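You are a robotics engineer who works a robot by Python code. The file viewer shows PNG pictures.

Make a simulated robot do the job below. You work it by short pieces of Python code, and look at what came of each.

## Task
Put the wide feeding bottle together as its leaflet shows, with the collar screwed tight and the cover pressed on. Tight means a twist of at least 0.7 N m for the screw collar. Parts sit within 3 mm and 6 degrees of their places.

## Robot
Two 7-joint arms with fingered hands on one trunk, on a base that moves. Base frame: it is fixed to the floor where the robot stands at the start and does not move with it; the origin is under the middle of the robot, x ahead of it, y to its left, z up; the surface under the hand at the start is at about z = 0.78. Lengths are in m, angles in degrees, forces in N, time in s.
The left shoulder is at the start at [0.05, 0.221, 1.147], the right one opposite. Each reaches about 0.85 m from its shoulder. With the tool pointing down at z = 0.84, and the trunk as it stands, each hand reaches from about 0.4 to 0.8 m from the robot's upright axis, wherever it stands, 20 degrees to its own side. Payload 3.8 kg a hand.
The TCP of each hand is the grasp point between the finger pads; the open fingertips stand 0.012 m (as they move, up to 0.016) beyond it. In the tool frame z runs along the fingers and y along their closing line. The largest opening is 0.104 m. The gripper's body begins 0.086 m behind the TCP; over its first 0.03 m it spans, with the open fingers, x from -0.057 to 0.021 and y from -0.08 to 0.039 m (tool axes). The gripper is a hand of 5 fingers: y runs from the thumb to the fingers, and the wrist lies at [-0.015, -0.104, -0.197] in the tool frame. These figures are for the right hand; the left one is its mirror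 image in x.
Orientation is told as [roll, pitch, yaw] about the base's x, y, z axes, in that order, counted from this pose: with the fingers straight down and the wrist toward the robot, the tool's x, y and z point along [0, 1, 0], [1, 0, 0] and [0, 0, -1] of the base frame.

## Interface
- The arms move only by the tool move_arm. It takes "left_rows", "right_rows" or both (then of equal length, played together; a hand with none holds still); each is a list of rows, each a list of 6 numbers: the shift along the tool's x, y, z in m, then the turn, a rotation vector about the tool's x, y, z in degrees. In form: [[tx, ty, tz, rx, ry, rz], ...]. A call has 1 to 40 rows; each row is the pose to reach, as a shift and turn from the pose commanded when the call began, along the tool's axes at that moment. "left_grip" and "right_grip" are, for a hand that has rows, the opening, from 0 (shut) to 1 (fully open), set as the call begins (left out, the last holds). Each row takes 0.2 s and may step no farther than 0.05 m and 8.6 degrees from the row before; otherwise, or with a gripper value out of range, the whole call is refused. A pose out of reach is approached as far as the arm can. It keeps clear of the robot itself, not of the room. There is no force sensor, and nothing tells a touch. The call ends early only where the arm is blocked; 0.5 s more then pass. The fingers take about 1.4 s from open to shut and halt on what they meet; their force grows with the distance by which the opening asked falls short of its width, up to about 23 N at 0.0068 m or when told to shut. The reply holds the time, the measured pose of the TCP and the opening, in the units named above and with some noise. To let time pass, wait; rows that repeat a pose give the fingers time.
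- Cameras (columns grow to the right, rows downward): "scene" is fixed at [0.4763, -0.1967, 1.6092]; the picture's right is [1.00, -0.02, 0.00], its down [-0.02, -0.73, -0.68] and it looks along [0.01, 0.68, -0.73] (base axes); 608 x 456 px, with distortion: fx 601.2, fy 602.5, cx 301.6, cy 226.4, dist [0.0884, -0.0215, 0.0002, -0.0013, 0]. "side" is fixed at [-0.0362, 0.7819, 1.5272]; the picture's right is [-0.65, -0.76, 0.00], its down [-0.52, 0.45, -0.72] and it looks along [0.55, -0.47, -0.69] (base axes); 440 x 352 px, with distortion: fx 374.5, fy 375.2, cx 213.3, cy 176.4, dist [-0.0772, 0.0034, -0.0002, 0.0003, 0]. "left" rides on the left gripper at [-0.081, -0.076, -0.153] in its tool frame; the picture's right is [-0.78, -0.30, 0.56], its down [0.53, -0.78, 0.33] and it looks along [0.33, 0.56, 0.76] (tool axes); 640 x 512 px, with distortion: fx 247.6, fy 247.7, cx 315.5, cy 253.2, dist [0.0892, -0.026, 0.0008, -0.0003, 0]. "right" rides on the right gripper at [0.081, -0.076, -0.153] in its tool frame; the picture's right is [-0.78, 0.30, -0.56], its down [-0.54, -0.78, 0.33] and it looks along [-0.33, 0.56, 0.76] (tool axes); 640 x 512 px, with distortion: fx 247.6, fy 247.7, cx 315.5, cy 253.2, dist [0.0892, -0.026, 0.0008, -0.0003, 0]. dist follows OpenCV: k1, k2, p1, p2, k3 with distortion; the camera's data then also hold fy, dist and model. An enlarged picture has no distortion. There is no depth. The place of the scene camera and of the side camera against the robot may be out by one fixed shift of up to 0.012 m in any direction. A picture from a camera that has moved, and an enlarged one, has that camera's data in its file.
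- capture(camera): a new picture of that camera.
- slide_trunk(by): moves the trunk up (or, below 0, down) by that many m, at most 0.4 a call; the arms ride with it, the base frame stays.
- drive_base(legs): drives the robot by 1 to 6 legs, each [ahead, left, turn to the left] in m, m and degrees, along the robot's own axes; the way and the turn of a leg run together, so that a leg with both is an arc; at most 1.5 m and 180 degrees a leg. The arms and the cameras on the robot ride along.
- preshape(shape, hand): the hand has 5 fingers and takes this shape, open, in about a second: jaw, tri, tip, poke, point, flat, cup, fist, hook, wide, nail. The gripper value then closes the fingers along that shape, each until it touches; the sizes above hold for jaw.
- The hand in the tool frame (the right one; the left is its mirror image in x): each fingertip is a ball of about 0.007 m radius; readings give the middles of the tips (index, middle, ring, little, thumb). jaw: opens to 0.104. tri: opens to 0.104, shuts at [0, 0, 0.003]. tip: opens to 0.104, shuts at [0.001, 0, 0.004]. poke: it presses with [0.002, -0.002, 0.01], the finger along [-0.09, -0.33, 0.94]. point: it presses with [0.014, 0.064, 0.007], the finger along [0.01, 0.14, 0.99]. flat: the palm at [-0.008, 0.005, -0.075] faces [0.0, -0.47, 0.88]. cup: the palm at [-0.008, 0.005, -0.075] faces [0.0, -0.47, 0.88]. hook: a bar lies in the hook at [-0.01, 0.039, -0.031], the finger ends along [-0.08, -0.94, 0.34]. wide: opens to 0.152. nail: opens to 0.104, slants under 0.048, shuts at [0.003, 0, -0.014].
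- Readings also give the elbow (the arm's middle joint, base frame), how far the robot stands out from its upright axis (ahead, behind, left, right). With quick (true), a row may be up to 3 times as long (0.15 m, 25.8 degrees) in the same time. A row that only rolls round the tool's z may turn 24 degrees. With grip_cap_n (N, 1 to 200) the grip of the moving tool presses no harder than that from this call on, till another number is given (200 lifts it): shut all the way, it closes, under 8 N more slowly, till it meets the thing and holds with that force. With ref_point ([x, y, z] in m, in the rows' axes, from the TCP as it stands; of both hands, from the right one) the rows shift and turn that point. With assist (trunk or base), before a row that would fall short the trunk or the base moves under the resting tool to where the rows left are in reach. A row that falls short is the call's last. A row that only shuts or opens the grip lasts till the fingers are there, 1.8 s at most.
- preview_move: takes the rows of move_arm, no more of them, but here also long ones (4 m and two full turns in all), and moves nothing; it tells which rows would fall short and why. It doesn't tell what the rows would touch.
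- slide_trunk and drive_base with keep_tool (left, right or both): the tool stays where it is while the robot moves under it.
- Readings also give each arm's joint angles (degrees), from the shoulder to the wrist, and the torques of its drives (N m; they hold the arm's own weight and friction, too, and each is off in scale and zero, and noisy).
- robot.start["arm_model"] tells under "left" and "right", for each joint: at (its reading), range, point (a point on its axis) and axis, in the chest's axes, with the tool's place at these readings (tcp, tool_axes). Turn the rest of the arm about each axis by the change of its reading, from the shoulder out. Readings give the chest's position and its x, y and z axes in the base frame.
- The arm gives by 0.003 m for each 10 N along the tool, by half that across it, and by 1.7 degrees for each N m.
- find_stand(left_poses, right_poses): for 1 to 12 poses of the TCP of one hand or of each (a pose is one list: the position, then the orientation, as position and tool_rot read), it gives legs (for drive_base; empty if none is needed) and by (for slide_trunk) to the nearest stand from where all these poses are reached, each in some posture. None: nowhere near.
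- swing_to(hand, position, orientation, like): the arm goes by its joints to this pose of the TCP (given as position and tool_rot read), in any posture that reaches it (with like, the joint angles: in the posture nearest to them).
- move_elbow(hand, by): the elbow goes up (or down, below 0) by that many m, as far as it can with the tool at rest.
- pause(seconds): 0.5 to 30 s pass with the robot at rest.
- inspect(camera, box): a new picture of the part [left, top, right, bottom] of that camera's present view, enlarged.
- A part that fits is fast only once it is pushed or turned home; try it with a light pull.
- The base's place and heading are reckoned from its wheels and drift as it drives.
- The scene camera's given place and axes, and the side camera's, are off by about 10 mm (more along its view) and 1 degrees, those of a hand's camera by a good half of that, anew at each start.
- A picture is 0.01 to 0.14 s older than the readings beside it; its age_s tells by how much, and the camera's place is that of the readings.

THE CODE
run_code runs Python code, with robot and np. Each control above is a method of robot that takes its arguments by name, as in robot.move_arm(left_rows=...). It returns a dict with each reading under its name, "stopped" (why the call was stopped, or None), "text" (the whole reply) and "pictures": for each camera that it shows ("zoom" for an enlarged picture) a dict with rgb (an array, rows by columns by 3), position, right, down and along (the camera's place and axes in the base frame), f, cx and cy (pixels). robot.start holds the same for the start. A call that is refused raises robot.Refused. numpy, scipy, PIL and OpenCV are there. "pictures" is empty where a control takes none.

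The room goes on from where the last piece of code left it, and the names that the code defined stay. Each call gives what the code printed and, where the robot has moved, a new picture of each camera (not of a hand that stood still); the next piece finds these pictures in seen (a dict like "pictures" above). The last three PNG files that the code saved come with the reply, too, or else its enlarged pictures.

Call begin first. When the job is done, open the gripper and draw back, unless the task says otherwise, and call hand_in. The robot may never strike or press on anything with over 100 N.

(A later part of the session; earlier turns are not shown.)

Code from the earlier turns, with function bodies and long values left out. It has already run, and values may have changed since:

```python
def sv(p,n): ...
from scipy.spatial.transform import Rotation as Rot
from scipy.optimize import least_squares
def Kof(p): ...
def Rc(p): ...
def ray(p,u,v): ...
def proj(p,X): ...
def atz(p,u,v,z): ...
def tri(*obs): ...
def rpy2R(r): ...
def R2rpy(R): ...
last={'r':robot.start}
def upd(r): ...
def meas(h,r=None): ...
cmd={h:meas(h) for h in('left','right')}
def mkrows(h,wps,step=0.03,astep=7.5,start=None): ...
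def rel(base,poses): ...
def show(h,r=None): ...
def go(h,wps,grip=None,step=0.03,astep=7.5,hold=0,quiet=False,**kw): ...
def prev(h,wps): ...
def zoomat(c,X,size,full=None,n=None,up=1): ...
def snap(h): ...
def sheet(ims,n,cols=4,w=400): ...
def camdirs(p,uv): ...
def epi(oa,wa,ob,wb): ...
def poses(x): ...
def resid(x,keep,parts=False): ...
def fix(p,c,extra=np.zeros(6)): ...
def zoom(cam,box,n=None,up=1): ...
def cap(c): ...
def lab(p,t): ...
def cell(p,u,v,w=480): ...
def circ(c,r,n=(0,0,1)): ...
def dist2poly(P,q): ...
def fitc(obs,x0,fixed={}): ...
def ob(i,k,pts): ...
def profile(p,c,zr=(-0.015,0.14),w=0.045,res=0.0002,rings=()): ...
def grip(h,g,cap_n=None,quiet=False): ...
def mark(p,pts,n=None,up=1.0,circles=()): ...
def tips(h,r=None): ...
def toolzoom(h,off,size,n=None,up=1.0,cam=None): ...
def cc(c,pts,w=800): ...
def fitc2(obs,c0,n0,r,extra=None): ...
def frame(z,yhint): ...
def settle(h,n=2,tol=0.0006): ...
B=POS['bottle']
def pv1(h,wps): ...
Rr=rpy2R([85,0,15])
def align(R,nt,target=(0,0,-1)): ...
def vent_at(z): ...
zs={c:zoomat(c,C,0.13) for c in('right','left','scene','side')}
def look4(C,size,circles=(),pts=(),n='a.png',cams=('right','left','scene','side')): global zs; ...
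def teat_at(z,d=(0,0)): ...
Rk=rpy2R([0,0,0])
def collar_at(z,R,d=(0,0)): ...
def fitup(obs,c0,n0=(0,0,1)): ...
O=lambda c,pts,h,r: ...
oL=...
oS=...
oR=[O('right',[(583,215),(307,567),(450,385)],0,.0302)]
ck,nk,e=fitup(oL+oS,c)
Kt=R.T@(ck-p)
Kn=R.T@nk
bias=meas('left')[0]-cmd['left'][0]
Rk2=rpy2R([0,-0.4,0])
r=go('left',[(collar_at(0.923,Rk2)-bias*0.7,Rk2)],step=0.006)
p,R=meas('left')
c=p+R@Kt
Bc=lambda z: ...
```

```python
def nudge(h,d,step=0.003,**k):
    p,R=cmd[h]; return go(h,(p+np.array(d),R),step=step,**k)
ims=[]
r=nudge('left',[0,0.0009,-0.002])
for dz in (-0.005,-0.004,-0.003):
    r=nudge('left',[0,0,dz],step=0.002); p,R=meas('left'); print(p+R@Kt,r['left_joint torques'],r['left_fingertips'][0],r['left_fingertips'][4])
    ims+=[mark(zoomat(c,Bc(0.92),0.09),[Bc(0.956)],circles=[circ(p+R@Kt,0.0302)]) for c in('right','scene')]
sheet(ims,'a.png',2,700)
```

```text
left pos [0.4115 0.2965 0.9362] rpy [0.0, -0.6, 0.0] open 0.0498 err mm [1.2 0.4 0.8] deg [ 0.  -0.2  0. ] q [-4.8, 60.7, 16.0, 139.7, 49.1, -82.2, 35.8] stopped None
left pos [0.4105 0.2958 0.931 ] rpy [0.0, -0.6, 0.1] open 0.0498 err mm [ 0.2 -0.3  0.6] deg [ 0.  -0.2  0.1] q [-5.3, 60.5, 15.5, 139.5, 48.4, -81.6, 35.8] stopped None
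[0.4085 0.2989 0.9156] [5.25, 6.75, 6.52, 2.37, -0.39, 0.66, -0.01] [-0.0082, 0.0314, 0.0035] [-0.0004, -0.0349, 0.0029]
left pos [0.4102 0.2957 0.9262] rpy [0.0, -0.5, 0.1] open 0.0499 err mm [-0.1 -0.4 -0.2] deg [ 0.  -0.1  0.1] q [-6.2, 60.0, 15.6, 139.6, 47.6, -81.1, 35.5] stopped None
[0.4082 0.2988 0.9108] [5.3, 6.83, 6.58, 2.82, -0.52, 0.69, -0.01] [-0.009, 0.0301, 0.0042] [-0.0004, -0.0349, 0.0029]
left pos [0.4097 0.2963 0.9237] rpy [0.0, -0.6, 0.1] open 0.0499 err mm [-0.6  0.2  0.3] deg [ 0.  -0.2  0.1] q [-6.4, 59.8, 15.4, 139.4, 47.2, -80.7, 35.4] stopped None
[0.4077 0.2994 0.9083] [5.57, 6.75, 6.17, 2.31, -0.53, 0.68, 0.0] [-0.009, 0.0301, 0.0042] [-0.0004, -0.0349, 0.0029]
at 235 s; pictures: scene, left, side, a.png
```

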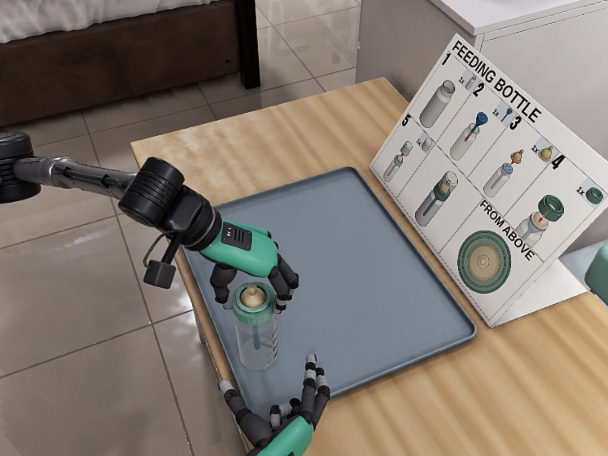

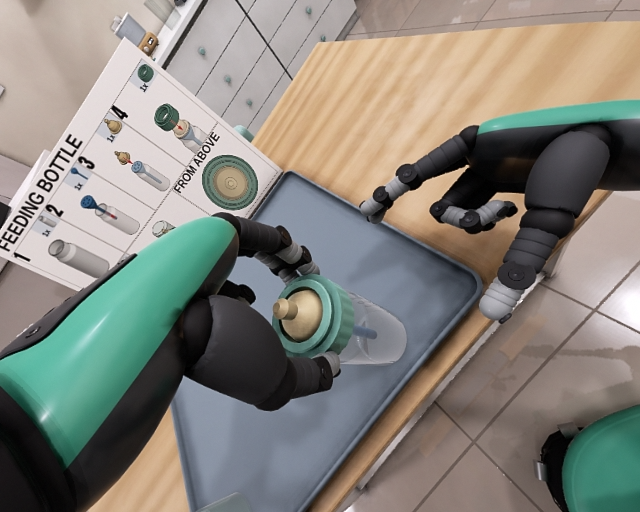

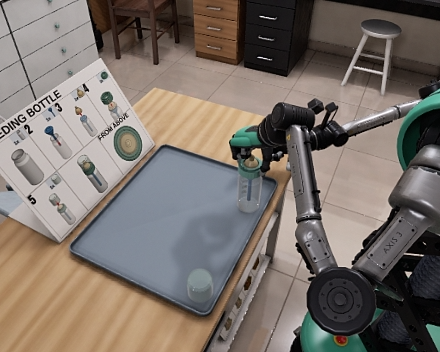

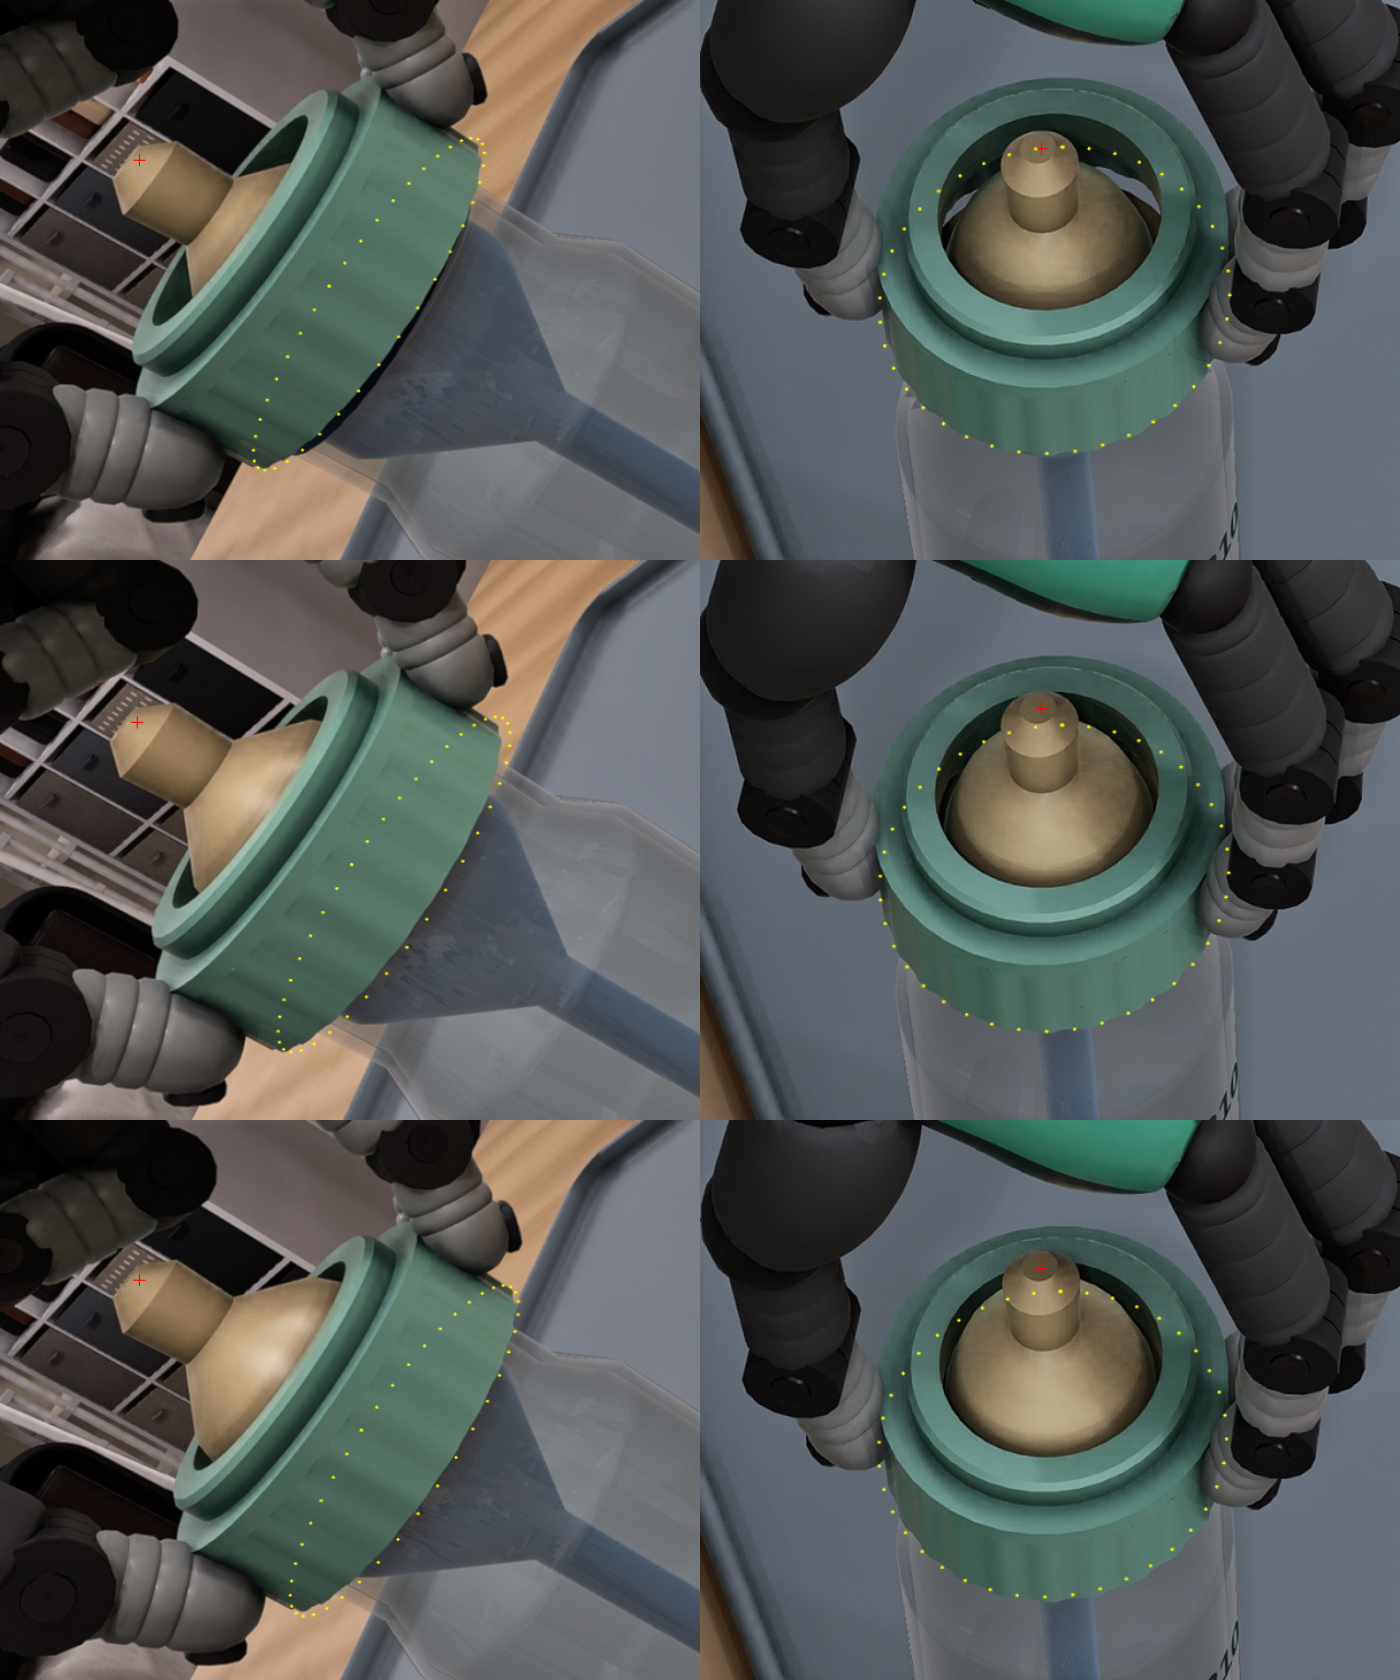

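```python
AM=robot.start['arm_model']
def jac(h,r=None):
    r=r or last['r']; m=AM[h]; q=np.array(r[h+'_joint angles']); R=np.eye(3); t=np.zeros(3); ax=[];pt=[]
    for i in range(7):
        a=R@np.array(m['axis'][i]); o=R@np.array(m['point'][i])+t; ax.append(a);pt.append(o)
        Q=Rot.from_rotvec(a/np.linalg.norm(a)*np.radians(q[i]-m['at'][i])).as_matrix(); R=Q@R; t=Q@(t-o)+o
    tcp=R@np.array(m['tcp'])+t; Cx=np.array(r['chest axes']).T; cp=np.array(r['chest position'])
    Jm=np.array([np.r_[Cx@np.cross(a,tcp-o),Cx@a] for a,o in zip(ax,pt)]).T
    return Jm,cp+Cx@tcp
print(jac('left')[1],meas('left')[0],jac('right')[1],meas('right')[0])
def torq(h,n=3):
    return np.mean([upd(robot.pause(seconds=0.5))[h+'_joint torques'] for i in range(n)],0)
Wt=1/np.array([.3,.3,.2,.2,.05,.05,.03])
def wrench(h,dt):
    Jm=jac(h)[0]; A=np.vstack([Jm.T*Wt[:,None],np.diag([1/30]*3+[1/1.0]*3)]); return np.linalg.lstsq(A,np.r_[dt*Wt,np.zeros(6)],rcond=None)[0]
t0=torq('left'); ims=[]
for dz in (-0.002,-0.002,-0.002):
    r=nudge('left',[0,-0.0002,dz],step=0.002); t=torq('left'); p,R=meas('left'); w=wrench('left',t-t0); print(p+R@Kt,t-t0,'wrench',w.round(2),r['left_fingertips'][0],r['left_fingertips'][4])
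    ims+=[mark(zoomat(c,Bc(0.92),0.09),[Bc(0.956)],circles=[circ(p+R@Kt,0.0302)]) for c in('right','scene')]
    if w[2]<-5: break
sheet(ims,'a.png',2,700)
```

```text
[0.4099 0.2952 0.924 ] [0.4097 0.2963 0.9237] [0.431  0.209  0.8774] [0.4318 0.2088 0.8776]
left pos [0.4111 0.2955 0.9215] rpy [0.0, -0.6, 0.1] open 0.0501 err mm [ 0.8 -0.4  0.1] deg [ 0.  -0.2  0.1] q [-6.4, 59.8, 14.9, 139.3, 46.8, -80.3, 35.5] stopped None
[0.4089 0.2987 0.9061] [-0.8433 -0.2367 -0.94   -0.2933  0.1533 -0.0967 -0.0067] wrench [ 0.64 -0.87 -2.75  0.08  0.    0.03] [-0.009, 0.0301, 0.0042] [-0.0004, -0.0349, 0.0029]
left pos [0.4106 0.2949 0.9208] rpy [0.0, -0.7, 0.1] open 0.0502 err mm [ 0.3 -0.8  1.4] deg [ 0.  -0.3  0.1] q [-6.9, 59.6, 15.2, 139.5, 46.7, -80.3, 35.4] stopped None
[0.4086 0.2979 0.9053] [-1.6967 -0.5767 -1.6    -0.4133  0.3833 -0.34   -0.03  ] wrench [-1.05 -0.41 -4.61 -0.07 -0.19 -0.04] [-0.009, 0.0301, 0.0042] [0.0, -0.0352, 0.0028]
left pos [0.4108 0.2944 0.9204] rpy [0.0, -0.8, 0.2] open 0.0505 err mm [ 0.5 -1.1  3. ] deg [ 0.  -0.4  0.2] q [-6.8, 59.6, 15.0, 139.4, 46.5, -80.2, 35.5] stopped None
[0.4089 0.2975 0.905 ] [-2.4467 -0.68   -2.36   -0.66    0.4967 -0.4767 -0.0267] wrench [-0.72 -1.12 -6.79  0.02 -0.18  0.02] [-0.009, 0.0301, 0.0042] [0.0, -0.0352, 0.0028]
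at 255 s; pictures: scene, side, a.png
```

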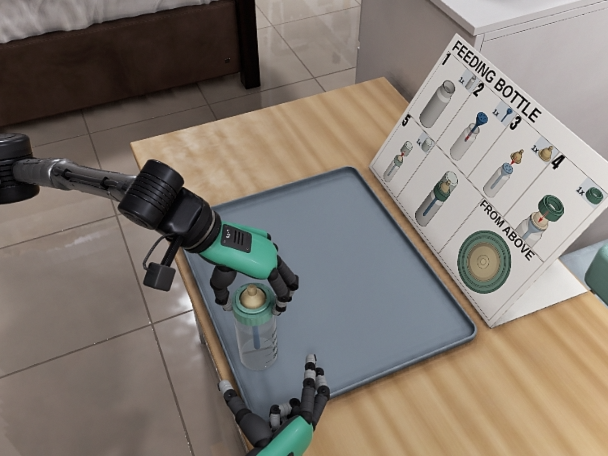

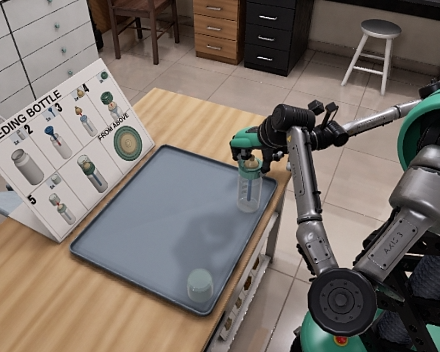

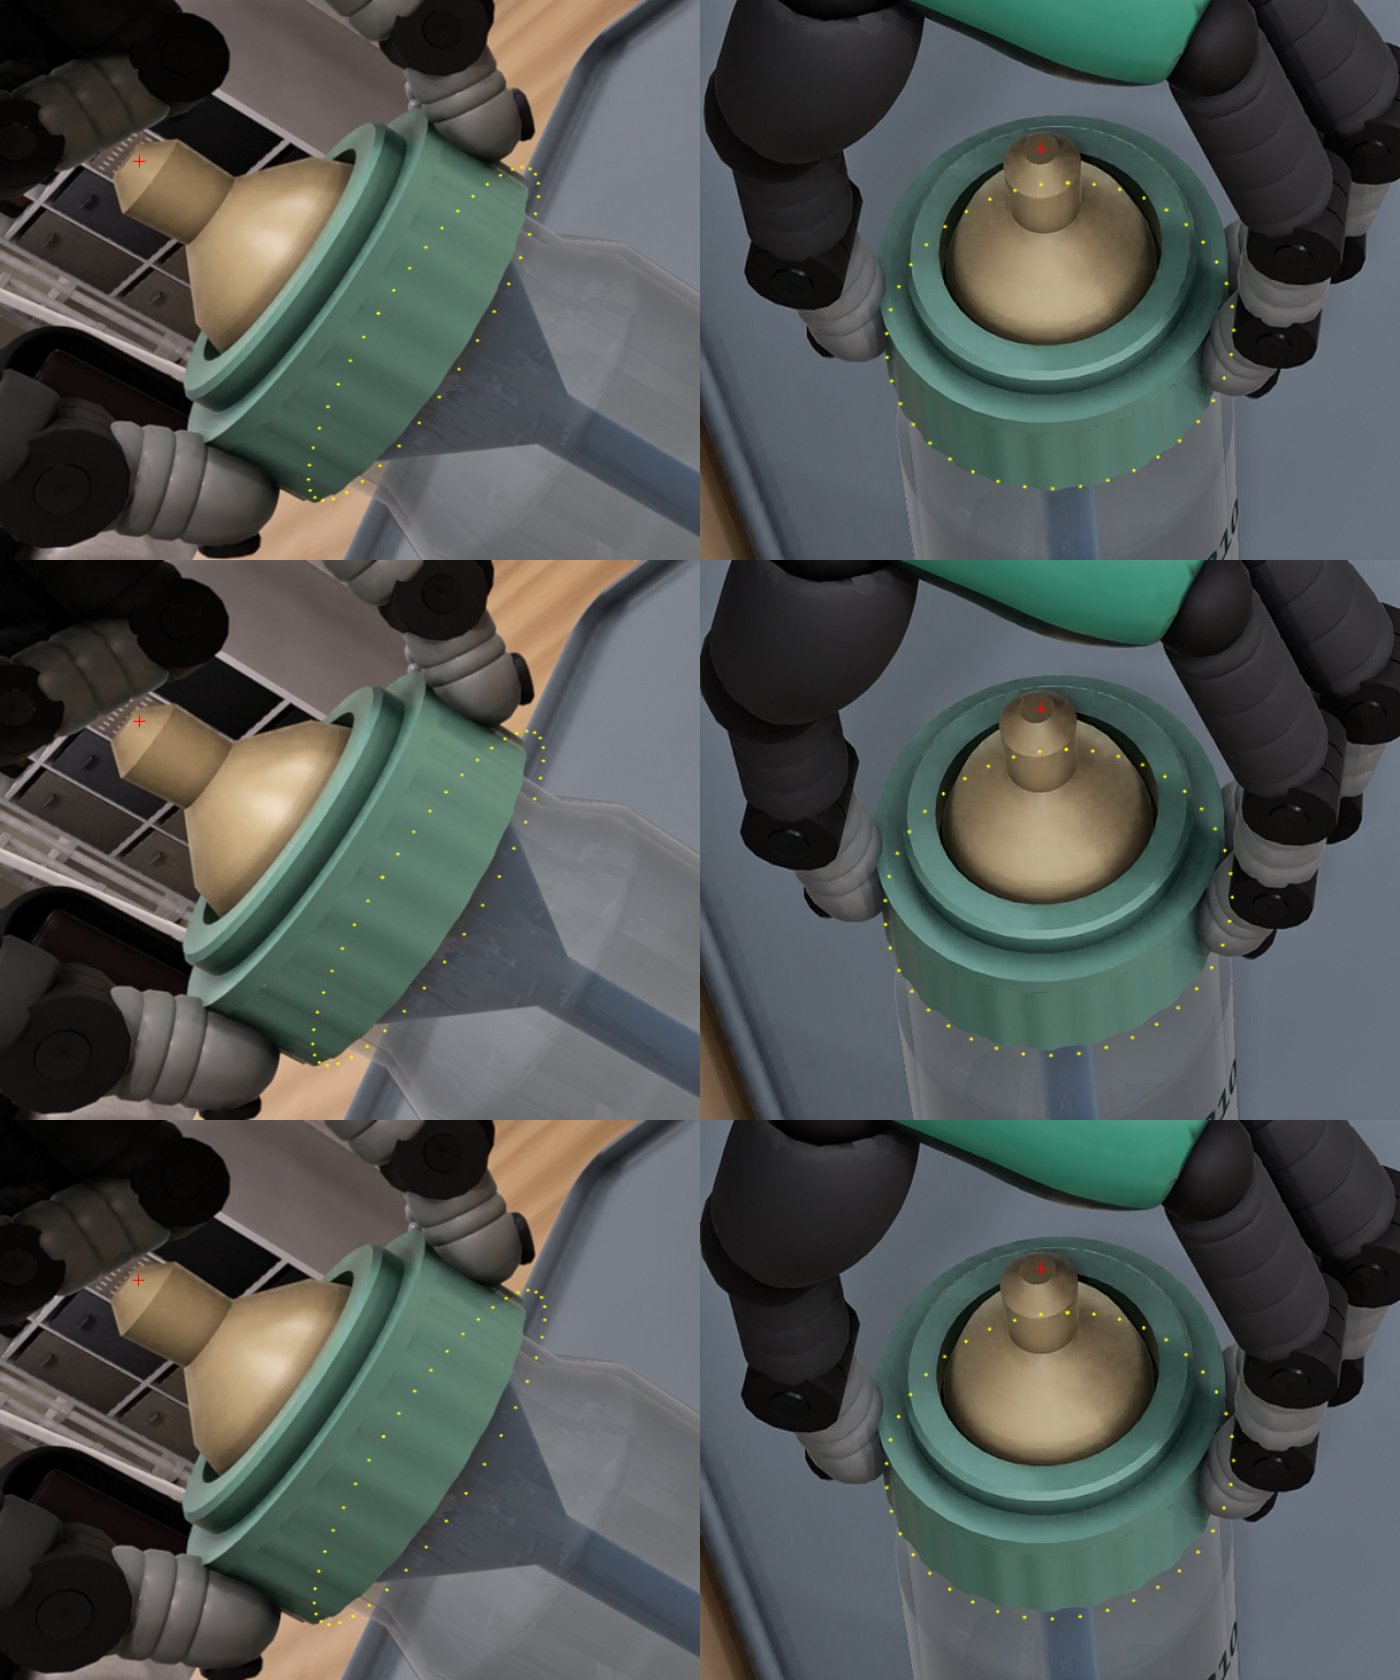

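```python
r=nudge('left',[0,0.0003,0.0015])
pr=B+[0,0,0.074]-Rr[:,2]*0.003
r=go('right',(pr-Rr[:,2]*0.02,Rr),step=0.015); print(r['right_elbow'],r['right_fingertips'])
look4(Bc(0.86)-Rr[:,2]*0.02,0.17,[circ(Bc(0.86),0.030),circ(Bc(0.835),0.030)],tips('right'))
```

```text
left pos [0.4108 0.2944 0.9206] rpy [0.0, -0.7, 0.1] open 0.0507 err mm [ 0.5 -1.4  1.7] deg [ 0.  -0.3  0.1] q [-6.7, 59.6, 15.0, 139.4, 46.6, -80.2, 35.4] stopped None
right pos [0.4142 0.2757 0.8603] rpy [84.9, 0.0, 15.2] open 0.0969 err mm [-0.4  0.   0.3] deg [-0.1 -0.   0.2] q [44.0, 8.8, -76.5, 80.7, -135.2, -2.3, -100.1] stopped None
[0.2279, -0.2404, 0.9227] [[0.0089, 0.059, 0.0028], [-0.0082, 0.0583, 0.0036], [-0.0247, -0.0073, -0.0568], [-0.0358, -0.0082, -0.0625], [-0.0001, -0.06, 0.0013]]
at 263 s; pictures: scene, right, side, a.png
```

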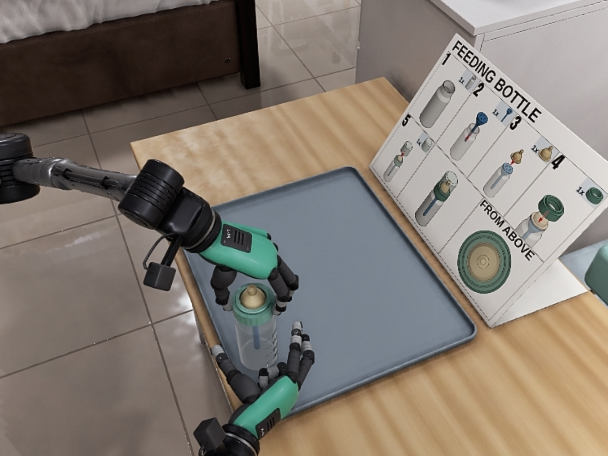

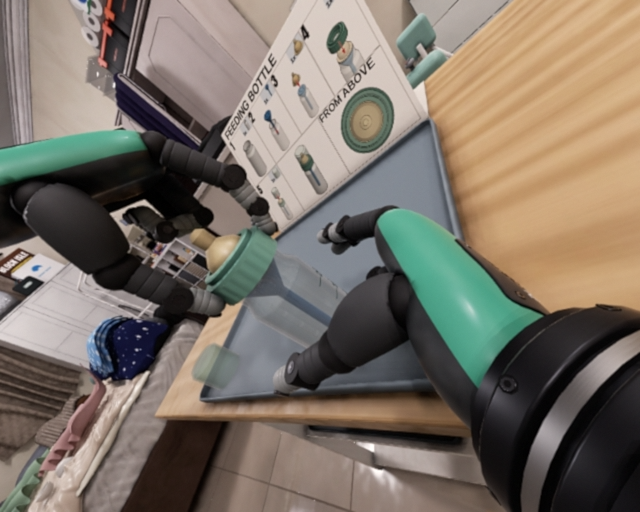

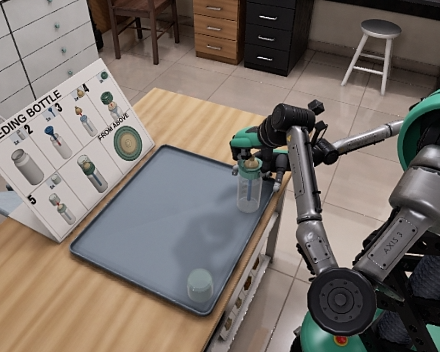

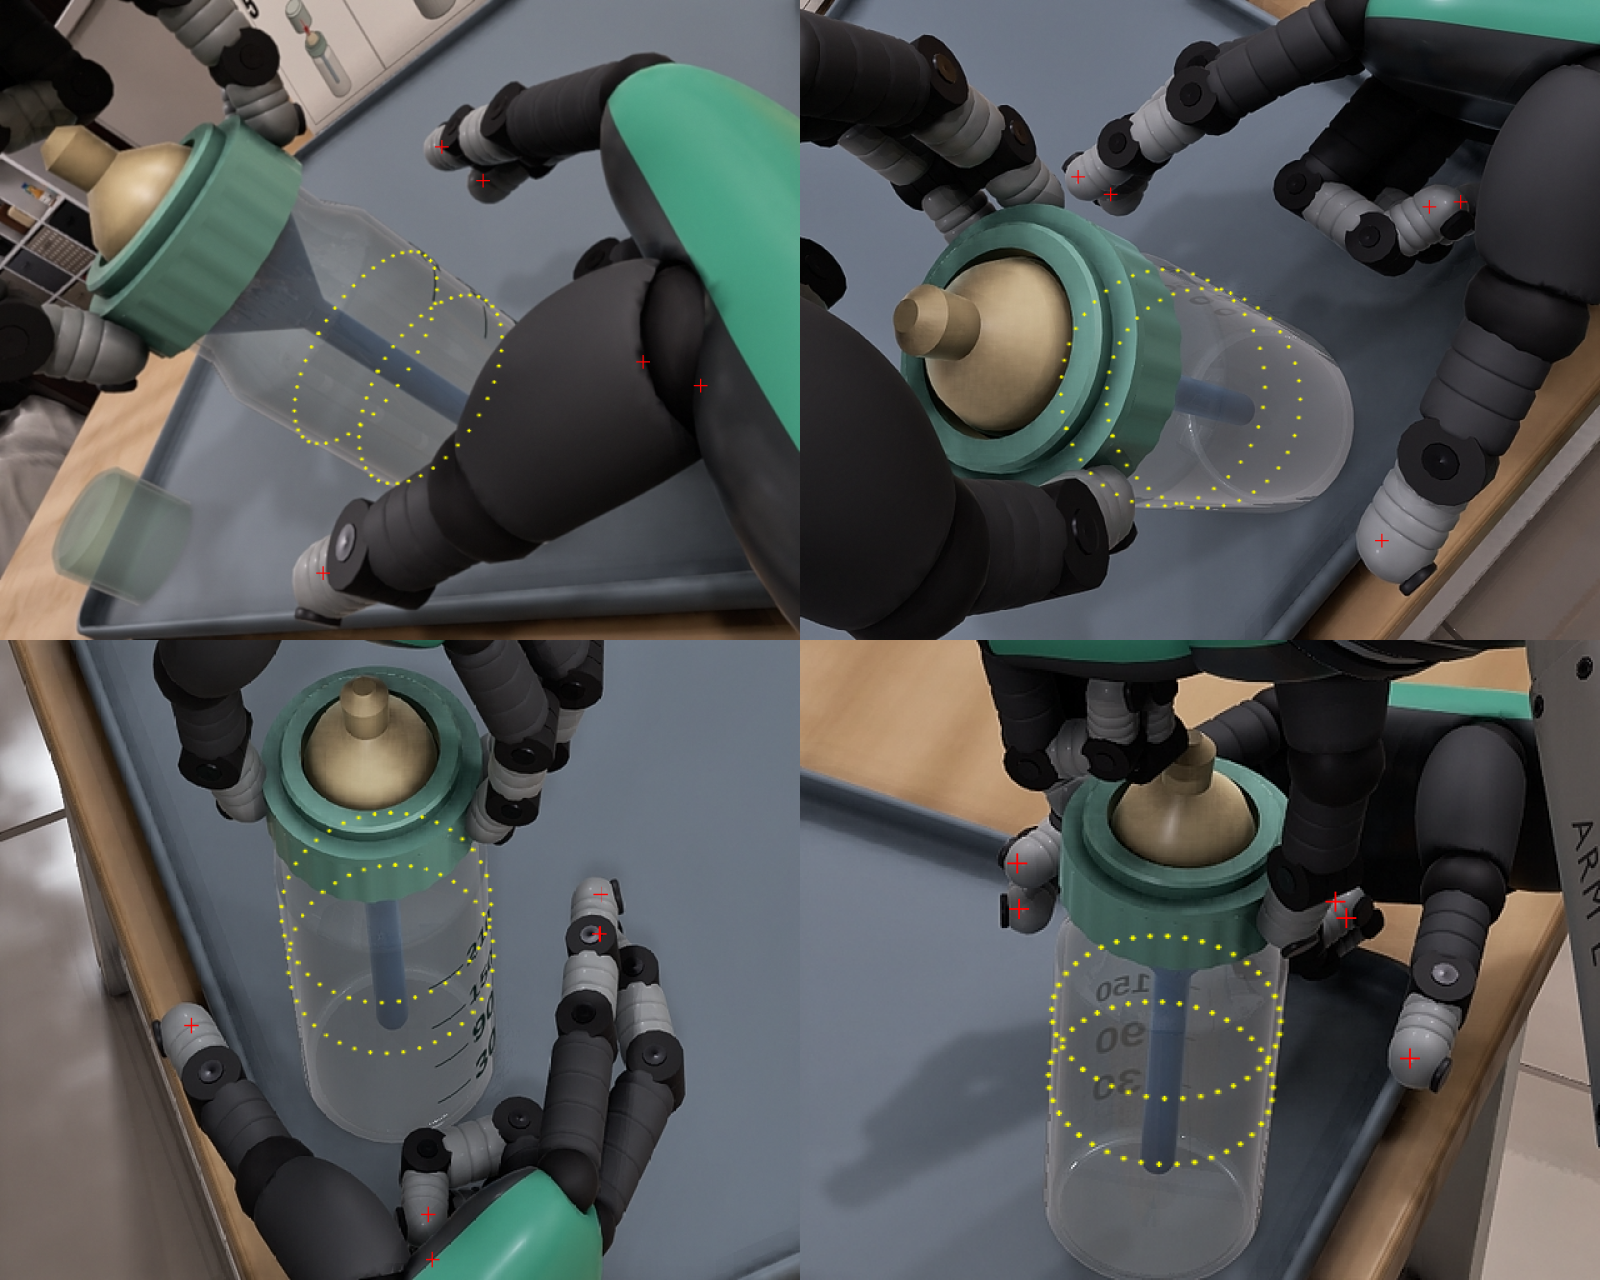

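```python
p,R=meas('right')
for a,b in (((1297,188),(518,1118)),((1371,238),(425,1150))):
    X,e=tri((zs['left'],*cc('left',[a])[0]),(zs['scene'],*cc('scene',[b])[0])); print(R.T@(X-p),e)
tr0=torq('right'); tl0=torq('left')
r=go('right',(pr+Rr[:,1]*0.001,Rr),step=0.006,grip=0.72)
print(wrench('right',torq('right')-tr0).round(2))
look4(Bc(0.86)-Rr[:,2]*0.01,0.15,[circ(Bc(0.86),0.030),circ(Bc(0.835),0.030)],tips('right'),cams=('left','scene'))
```

```text
[-0.0246  0.0231 -0.036 ] [0.0005, 0.0005]
[-0.02   -0.0043 -0.0411] [0.0001, 0.0001]
right pos [0.4089 0.2949 0.8591] rpy [84.8, 0.0, 15.1] open 0.0743 err mm [-1.5 -0.3  0.8] deg [-0.2 -0.1  0.1] q [43.1, 5.1, -75.8, 77.5, -135.9, -2.0, -101.3] stopped None
[ 0.23  0.82 -0.13  0.09 -0.    0.35]
at 272 s; pictures: scene, right, side, a.png
```

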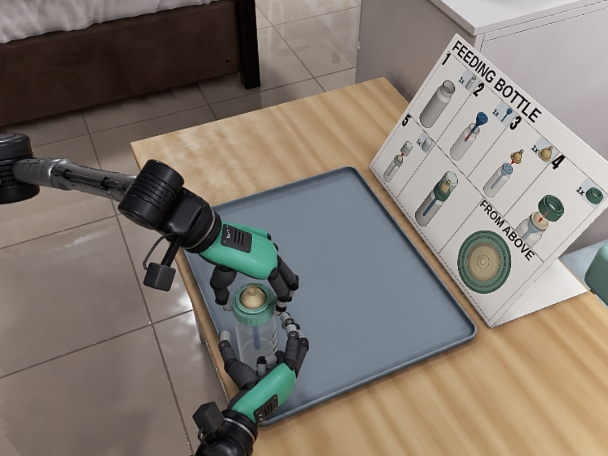

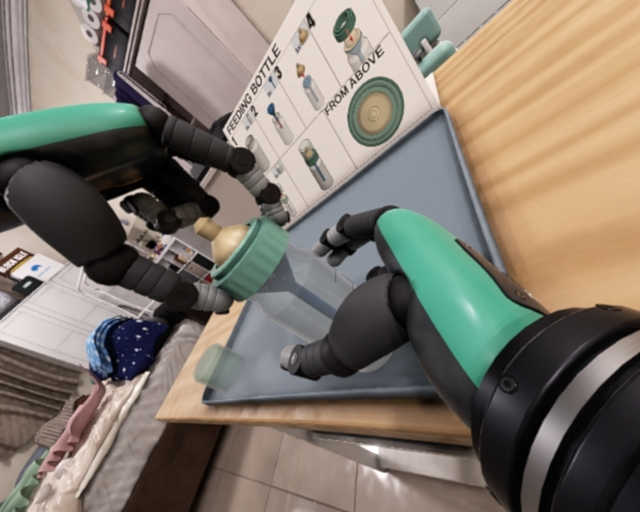

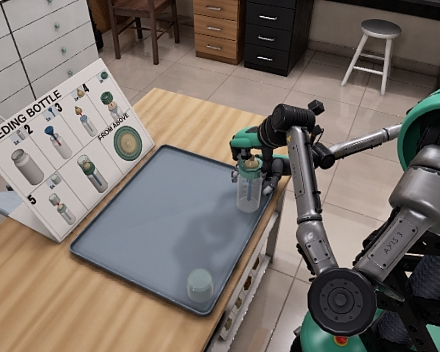

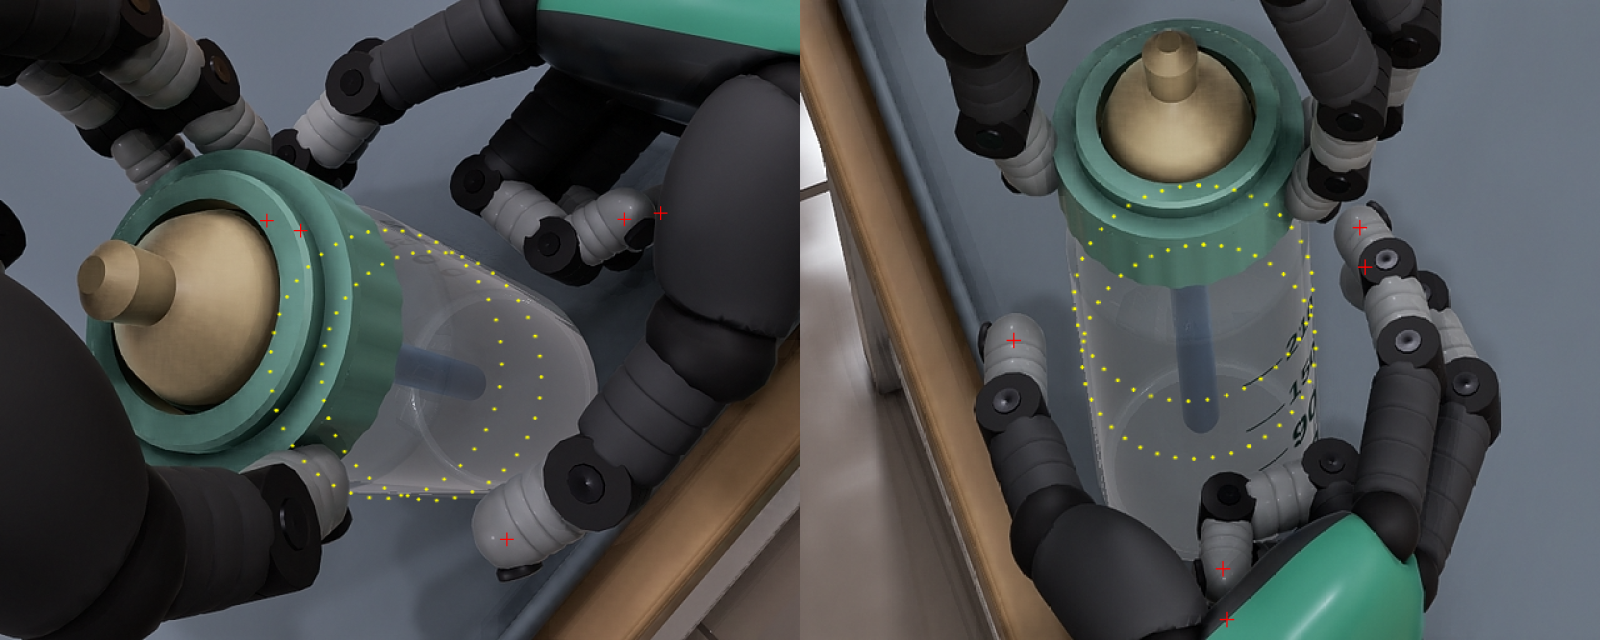

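```python
r=nudge('right',Rr[:,2]*0.002+Rr[:,1]*0.002)
tr0=torq('right'); tl0=torq('left')
grip('right',0.62)
for cap_n in (8,200):
    r=grip('right',0,cap_n=cap_n)
    print('R',wrench('right',torq('right')-tr0).round(2),'L',wrench('left',torq('left')-tl0).round(2)); show('right'); show('left')
    print(last['r']['right_fingertips'])
look4(Bc(0.87),0.15,[circ(Bc(0.86),0.030),circ(Bc(0.786),0.029),circ(Bc(0.93),0.0189)],[Bc(0.956)])
```

```text
right pos [0.4119 0.2953 0.8574] rpy [84.9, 0.0, 15.2] open 0.0743 err mm [ 0.  -2.3 -0.7] deg [-0.1 -0.   0.2] q [43.7, 4.6, -76.2, 76.7, -135.7, -2.3, -101.0] stopped None
right g 0.62 open 0.0646 [[7.9, 39.1, 4.3], [-8.3, 40.2, 4.2], [-24.7, -7.3, -56.8], [-35.8, -8.2, -62.5], [0.0, -40.1, 3.6]] None
right g 0 open 0.0543 [[8.5, 32.8, 3.3], [-8.5, 34.3, 2.9], [-25.1, -7.1, -60.2], [-35.4, -6.9, -66.5], [0.0, -36.0, 3.1]] None
R [ 2.27 -1.37  0.26  0.16  0.07  1.11] L [-0.86 -0.37 -0.01  0.02 -0.1   0.08]
right pos [0.4115 0.2952 0.8573] rpy [84.8, 0.0, 15.2] open 0.0541 err mm [-0.4 -2.4 -0.8] deg [-0.2 -0.1  0.2] q [43.6, 4.7, -76.2, 76.8, -135.7, -2.3, -101.0] stopped None
left pos [0.4102 0.295  0.9203] rpy [-0.1, -0.8, 0.2] open 0.0507 err mm [-0.1 -0.8  1.4] deg [-0.1 -0.4  0.2] q [-6.7, 59.6, 15.0, 139.4, 46.6, -80.2, 35.4] stopped None
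[[0.0081, 0.0329, 0.0034], [-0.0085, 0.0343, 0.0029], [-0.0246, -0.0047, -0.065], [-0.0366, -0.0055, -0.0699], [0.0, -0.036, 0.0031]]
right g 0 open 0.0514 [[9.3, 33.1, 4.0], [-9.8, 33.1, 3.6], [-24.6, -4.7, -65.0], [-36.6, -5.5, -69.9], [0.3, -34.9, 3.3]] None
R [ 1.57 -2.16  0.9   0.14 -0.01  0.63] L [-0.43 -0.07  0.28  0.04  0.05  0.1 ]
right pos [0.4116 0.2968 0.8582] rpy [84.9, 0.0, 15.2] open 0.048 err mm [-0.3 -0.8  0.1] deg [-0.1 -0.   0.2] q [43.8, 4.7, -76.3, 76.7, -135.7, -2.3, -101.0] stopped None
left pos [0.4103 0.2949 0.9203] rpy [0.0, -0.8, 0.1] open 0.0507 err mm [-0.  -0.9  1.4] deg [ 0.  -0.4  0.1] q [-6.7, 59.6, 15.0, 139.4, 46.6, -80.1, 35.4] stopped None
[[0.0089, 0.0329, 0.004], [-0.0079, 0.0331, 0.0038], [-0.0261, -0.004, -0.066], [-0.0366, -0.0055, -0.0699], [0.0003, -0.0349, 0.0033]]
at 285 s; pictures: scene, right, side, a.png
```

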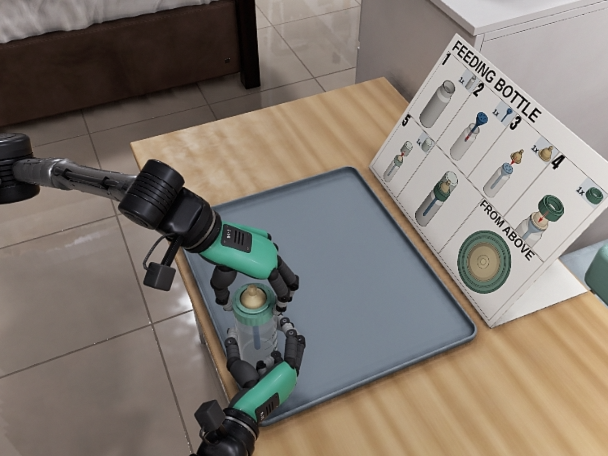

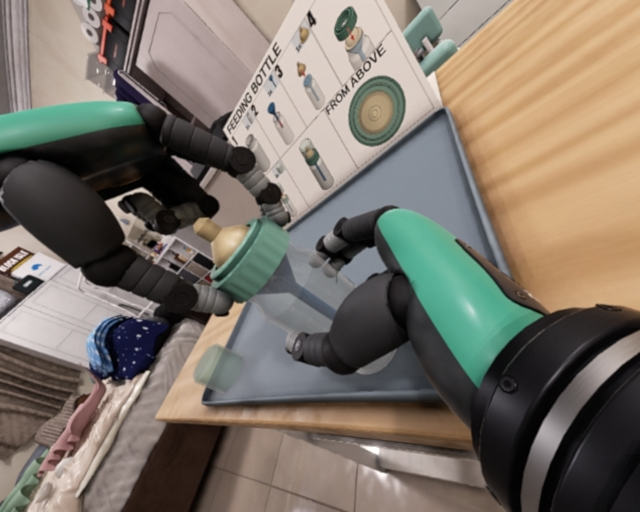

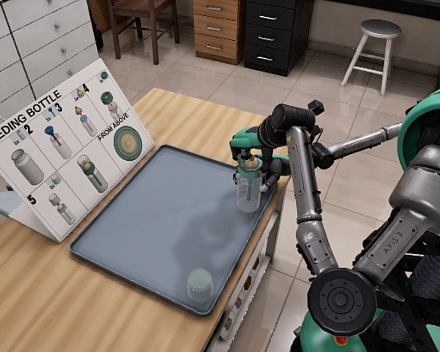

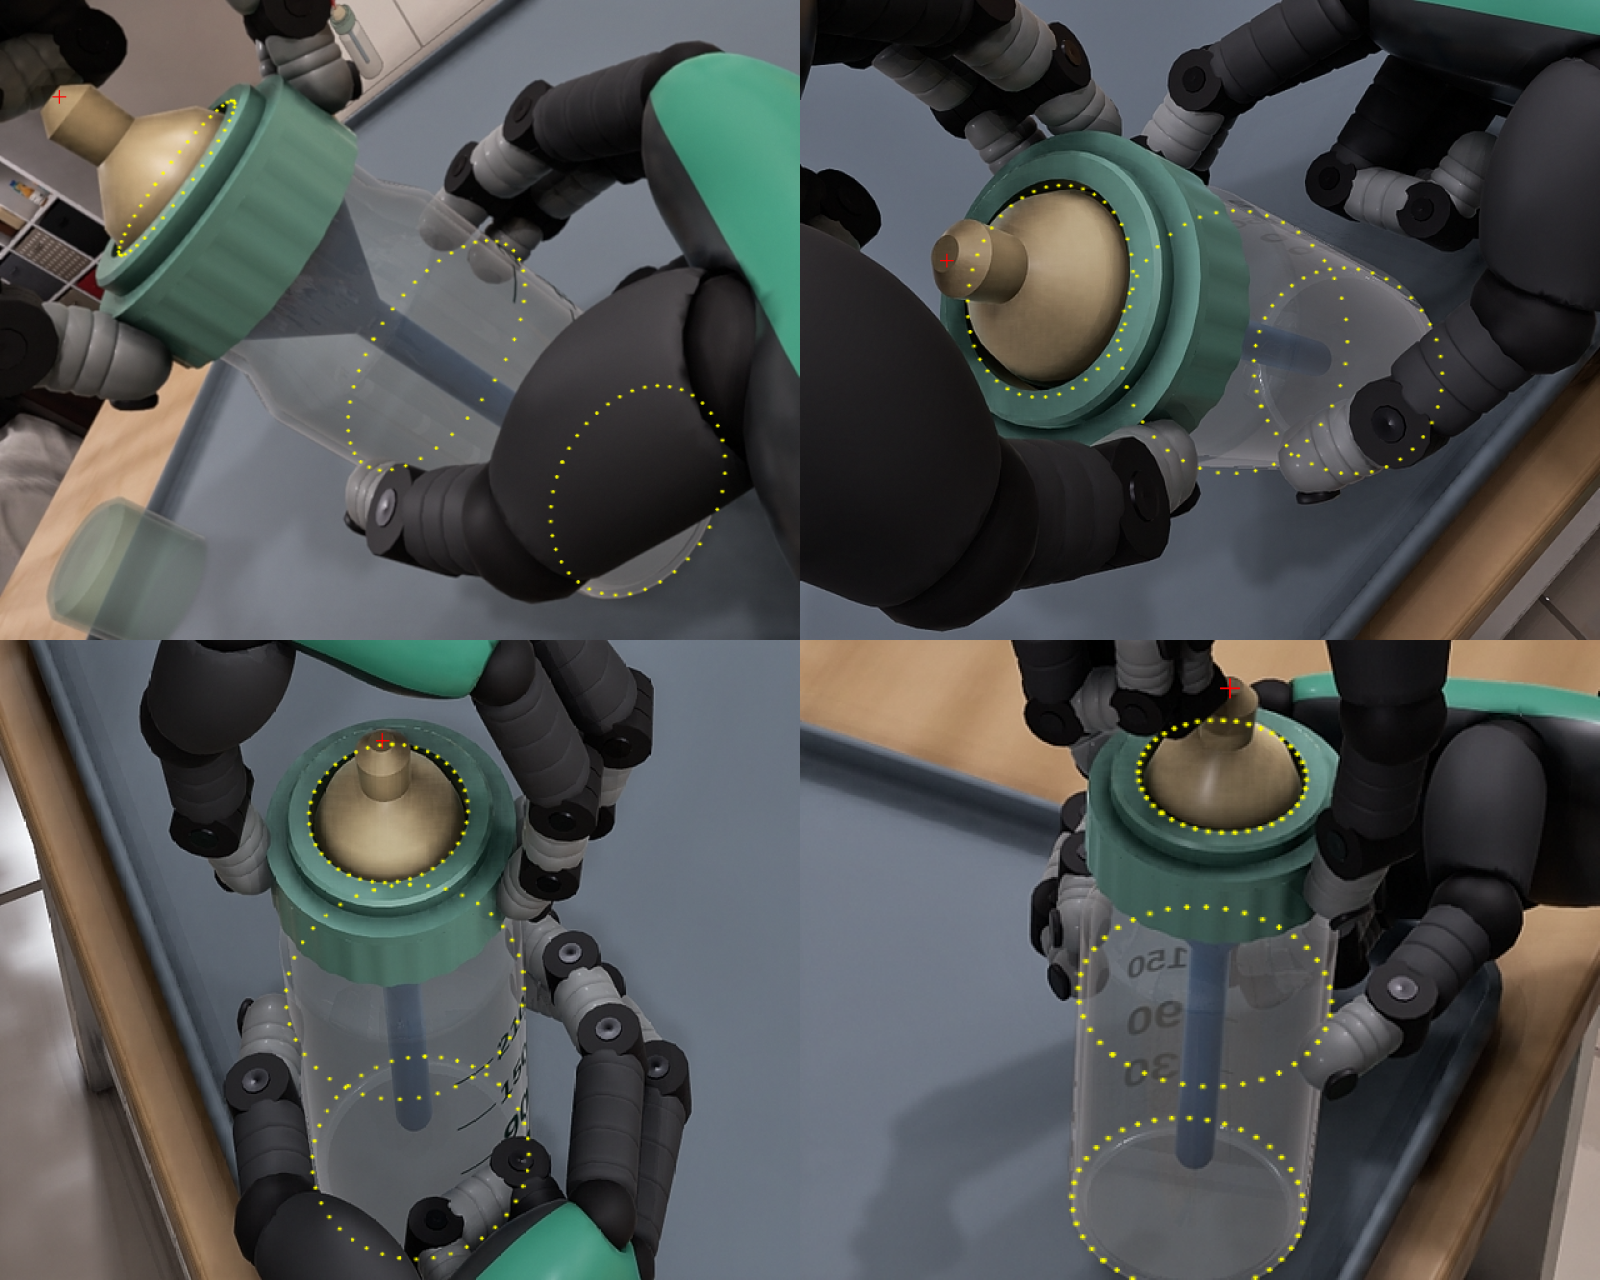

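```python
AX=np.array([0.4090,0.2985,0])
def turn(deg,dz=0,astep=5,quiet=False,**k):
    p,R=cmd['left']; n=int(np.ceil(abs(deg)/astep)); w=[]
    for i in range(1,n+1):
        Q=Rot.from_euler('z',deg*i/n,degrees=True).as_matrix(); w.append((AX+Q@(p-AX)+[0,0,dz*i/n],Q@R))
    return go('left',w,quiet=quiet,**k)
def shot(n=None):
    return [mark(zoomat(c,Bc(0.90),0.13),[Bc(0.956)],circles=[circ(Bc(0.93),0.0189)]) for c in('right','scene')]
ims=shot()
r=turn(-30,-0.0003); print(r['left_joint torques'],r['left_fingertips'],r['right_fingertips']); show('right')
ims+=shot(); sheet(ims,'a.png',2,800)
```

```text
left pos [0.408  0.2952 0.922 ] rpy [-0.1, -0.8, -29.9] open 0.0502 err mm [-0.8 -0.3  3.4] deg [-0.3 -0.3  0.1] q [-9.9, 60.0, 22.2, 131.3, 70.9, -72.2, -2.7] stopped None
[3.53, 6.83, 4.54, 1.95, 0.35, -0.1, -0.09] [[-0.0094, 0.0311, 0.0039], [0.0087, 0.033, 0.0041], [0.0248, -0.0037, -0.065], [0.0369, -0.0057, -0.0709], [-0.0005, -0.0349, 0.0027]] [[0.0095, 0.032, 0.0031], [-0.0079, 0.0331, 0.0038], [-0.0261, -0.004, -0.066], [-0.0366, -0.0055, -0.0699], [0.0003, -0.0346, 0.0037]]
right pos [0.4119 0.2966 0.8582] rpy [84.8, 0.0, 14.9] open 0.0472 err mm [ 0.  -1.   0.1] deg [-0.2 -0.1 -0.1] q [43.3, 4.6, -75.8, 76.8, -135.9, -2.1, -101.3] stopped None
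at 286 s; pictures: scene, left, side, a.png
```

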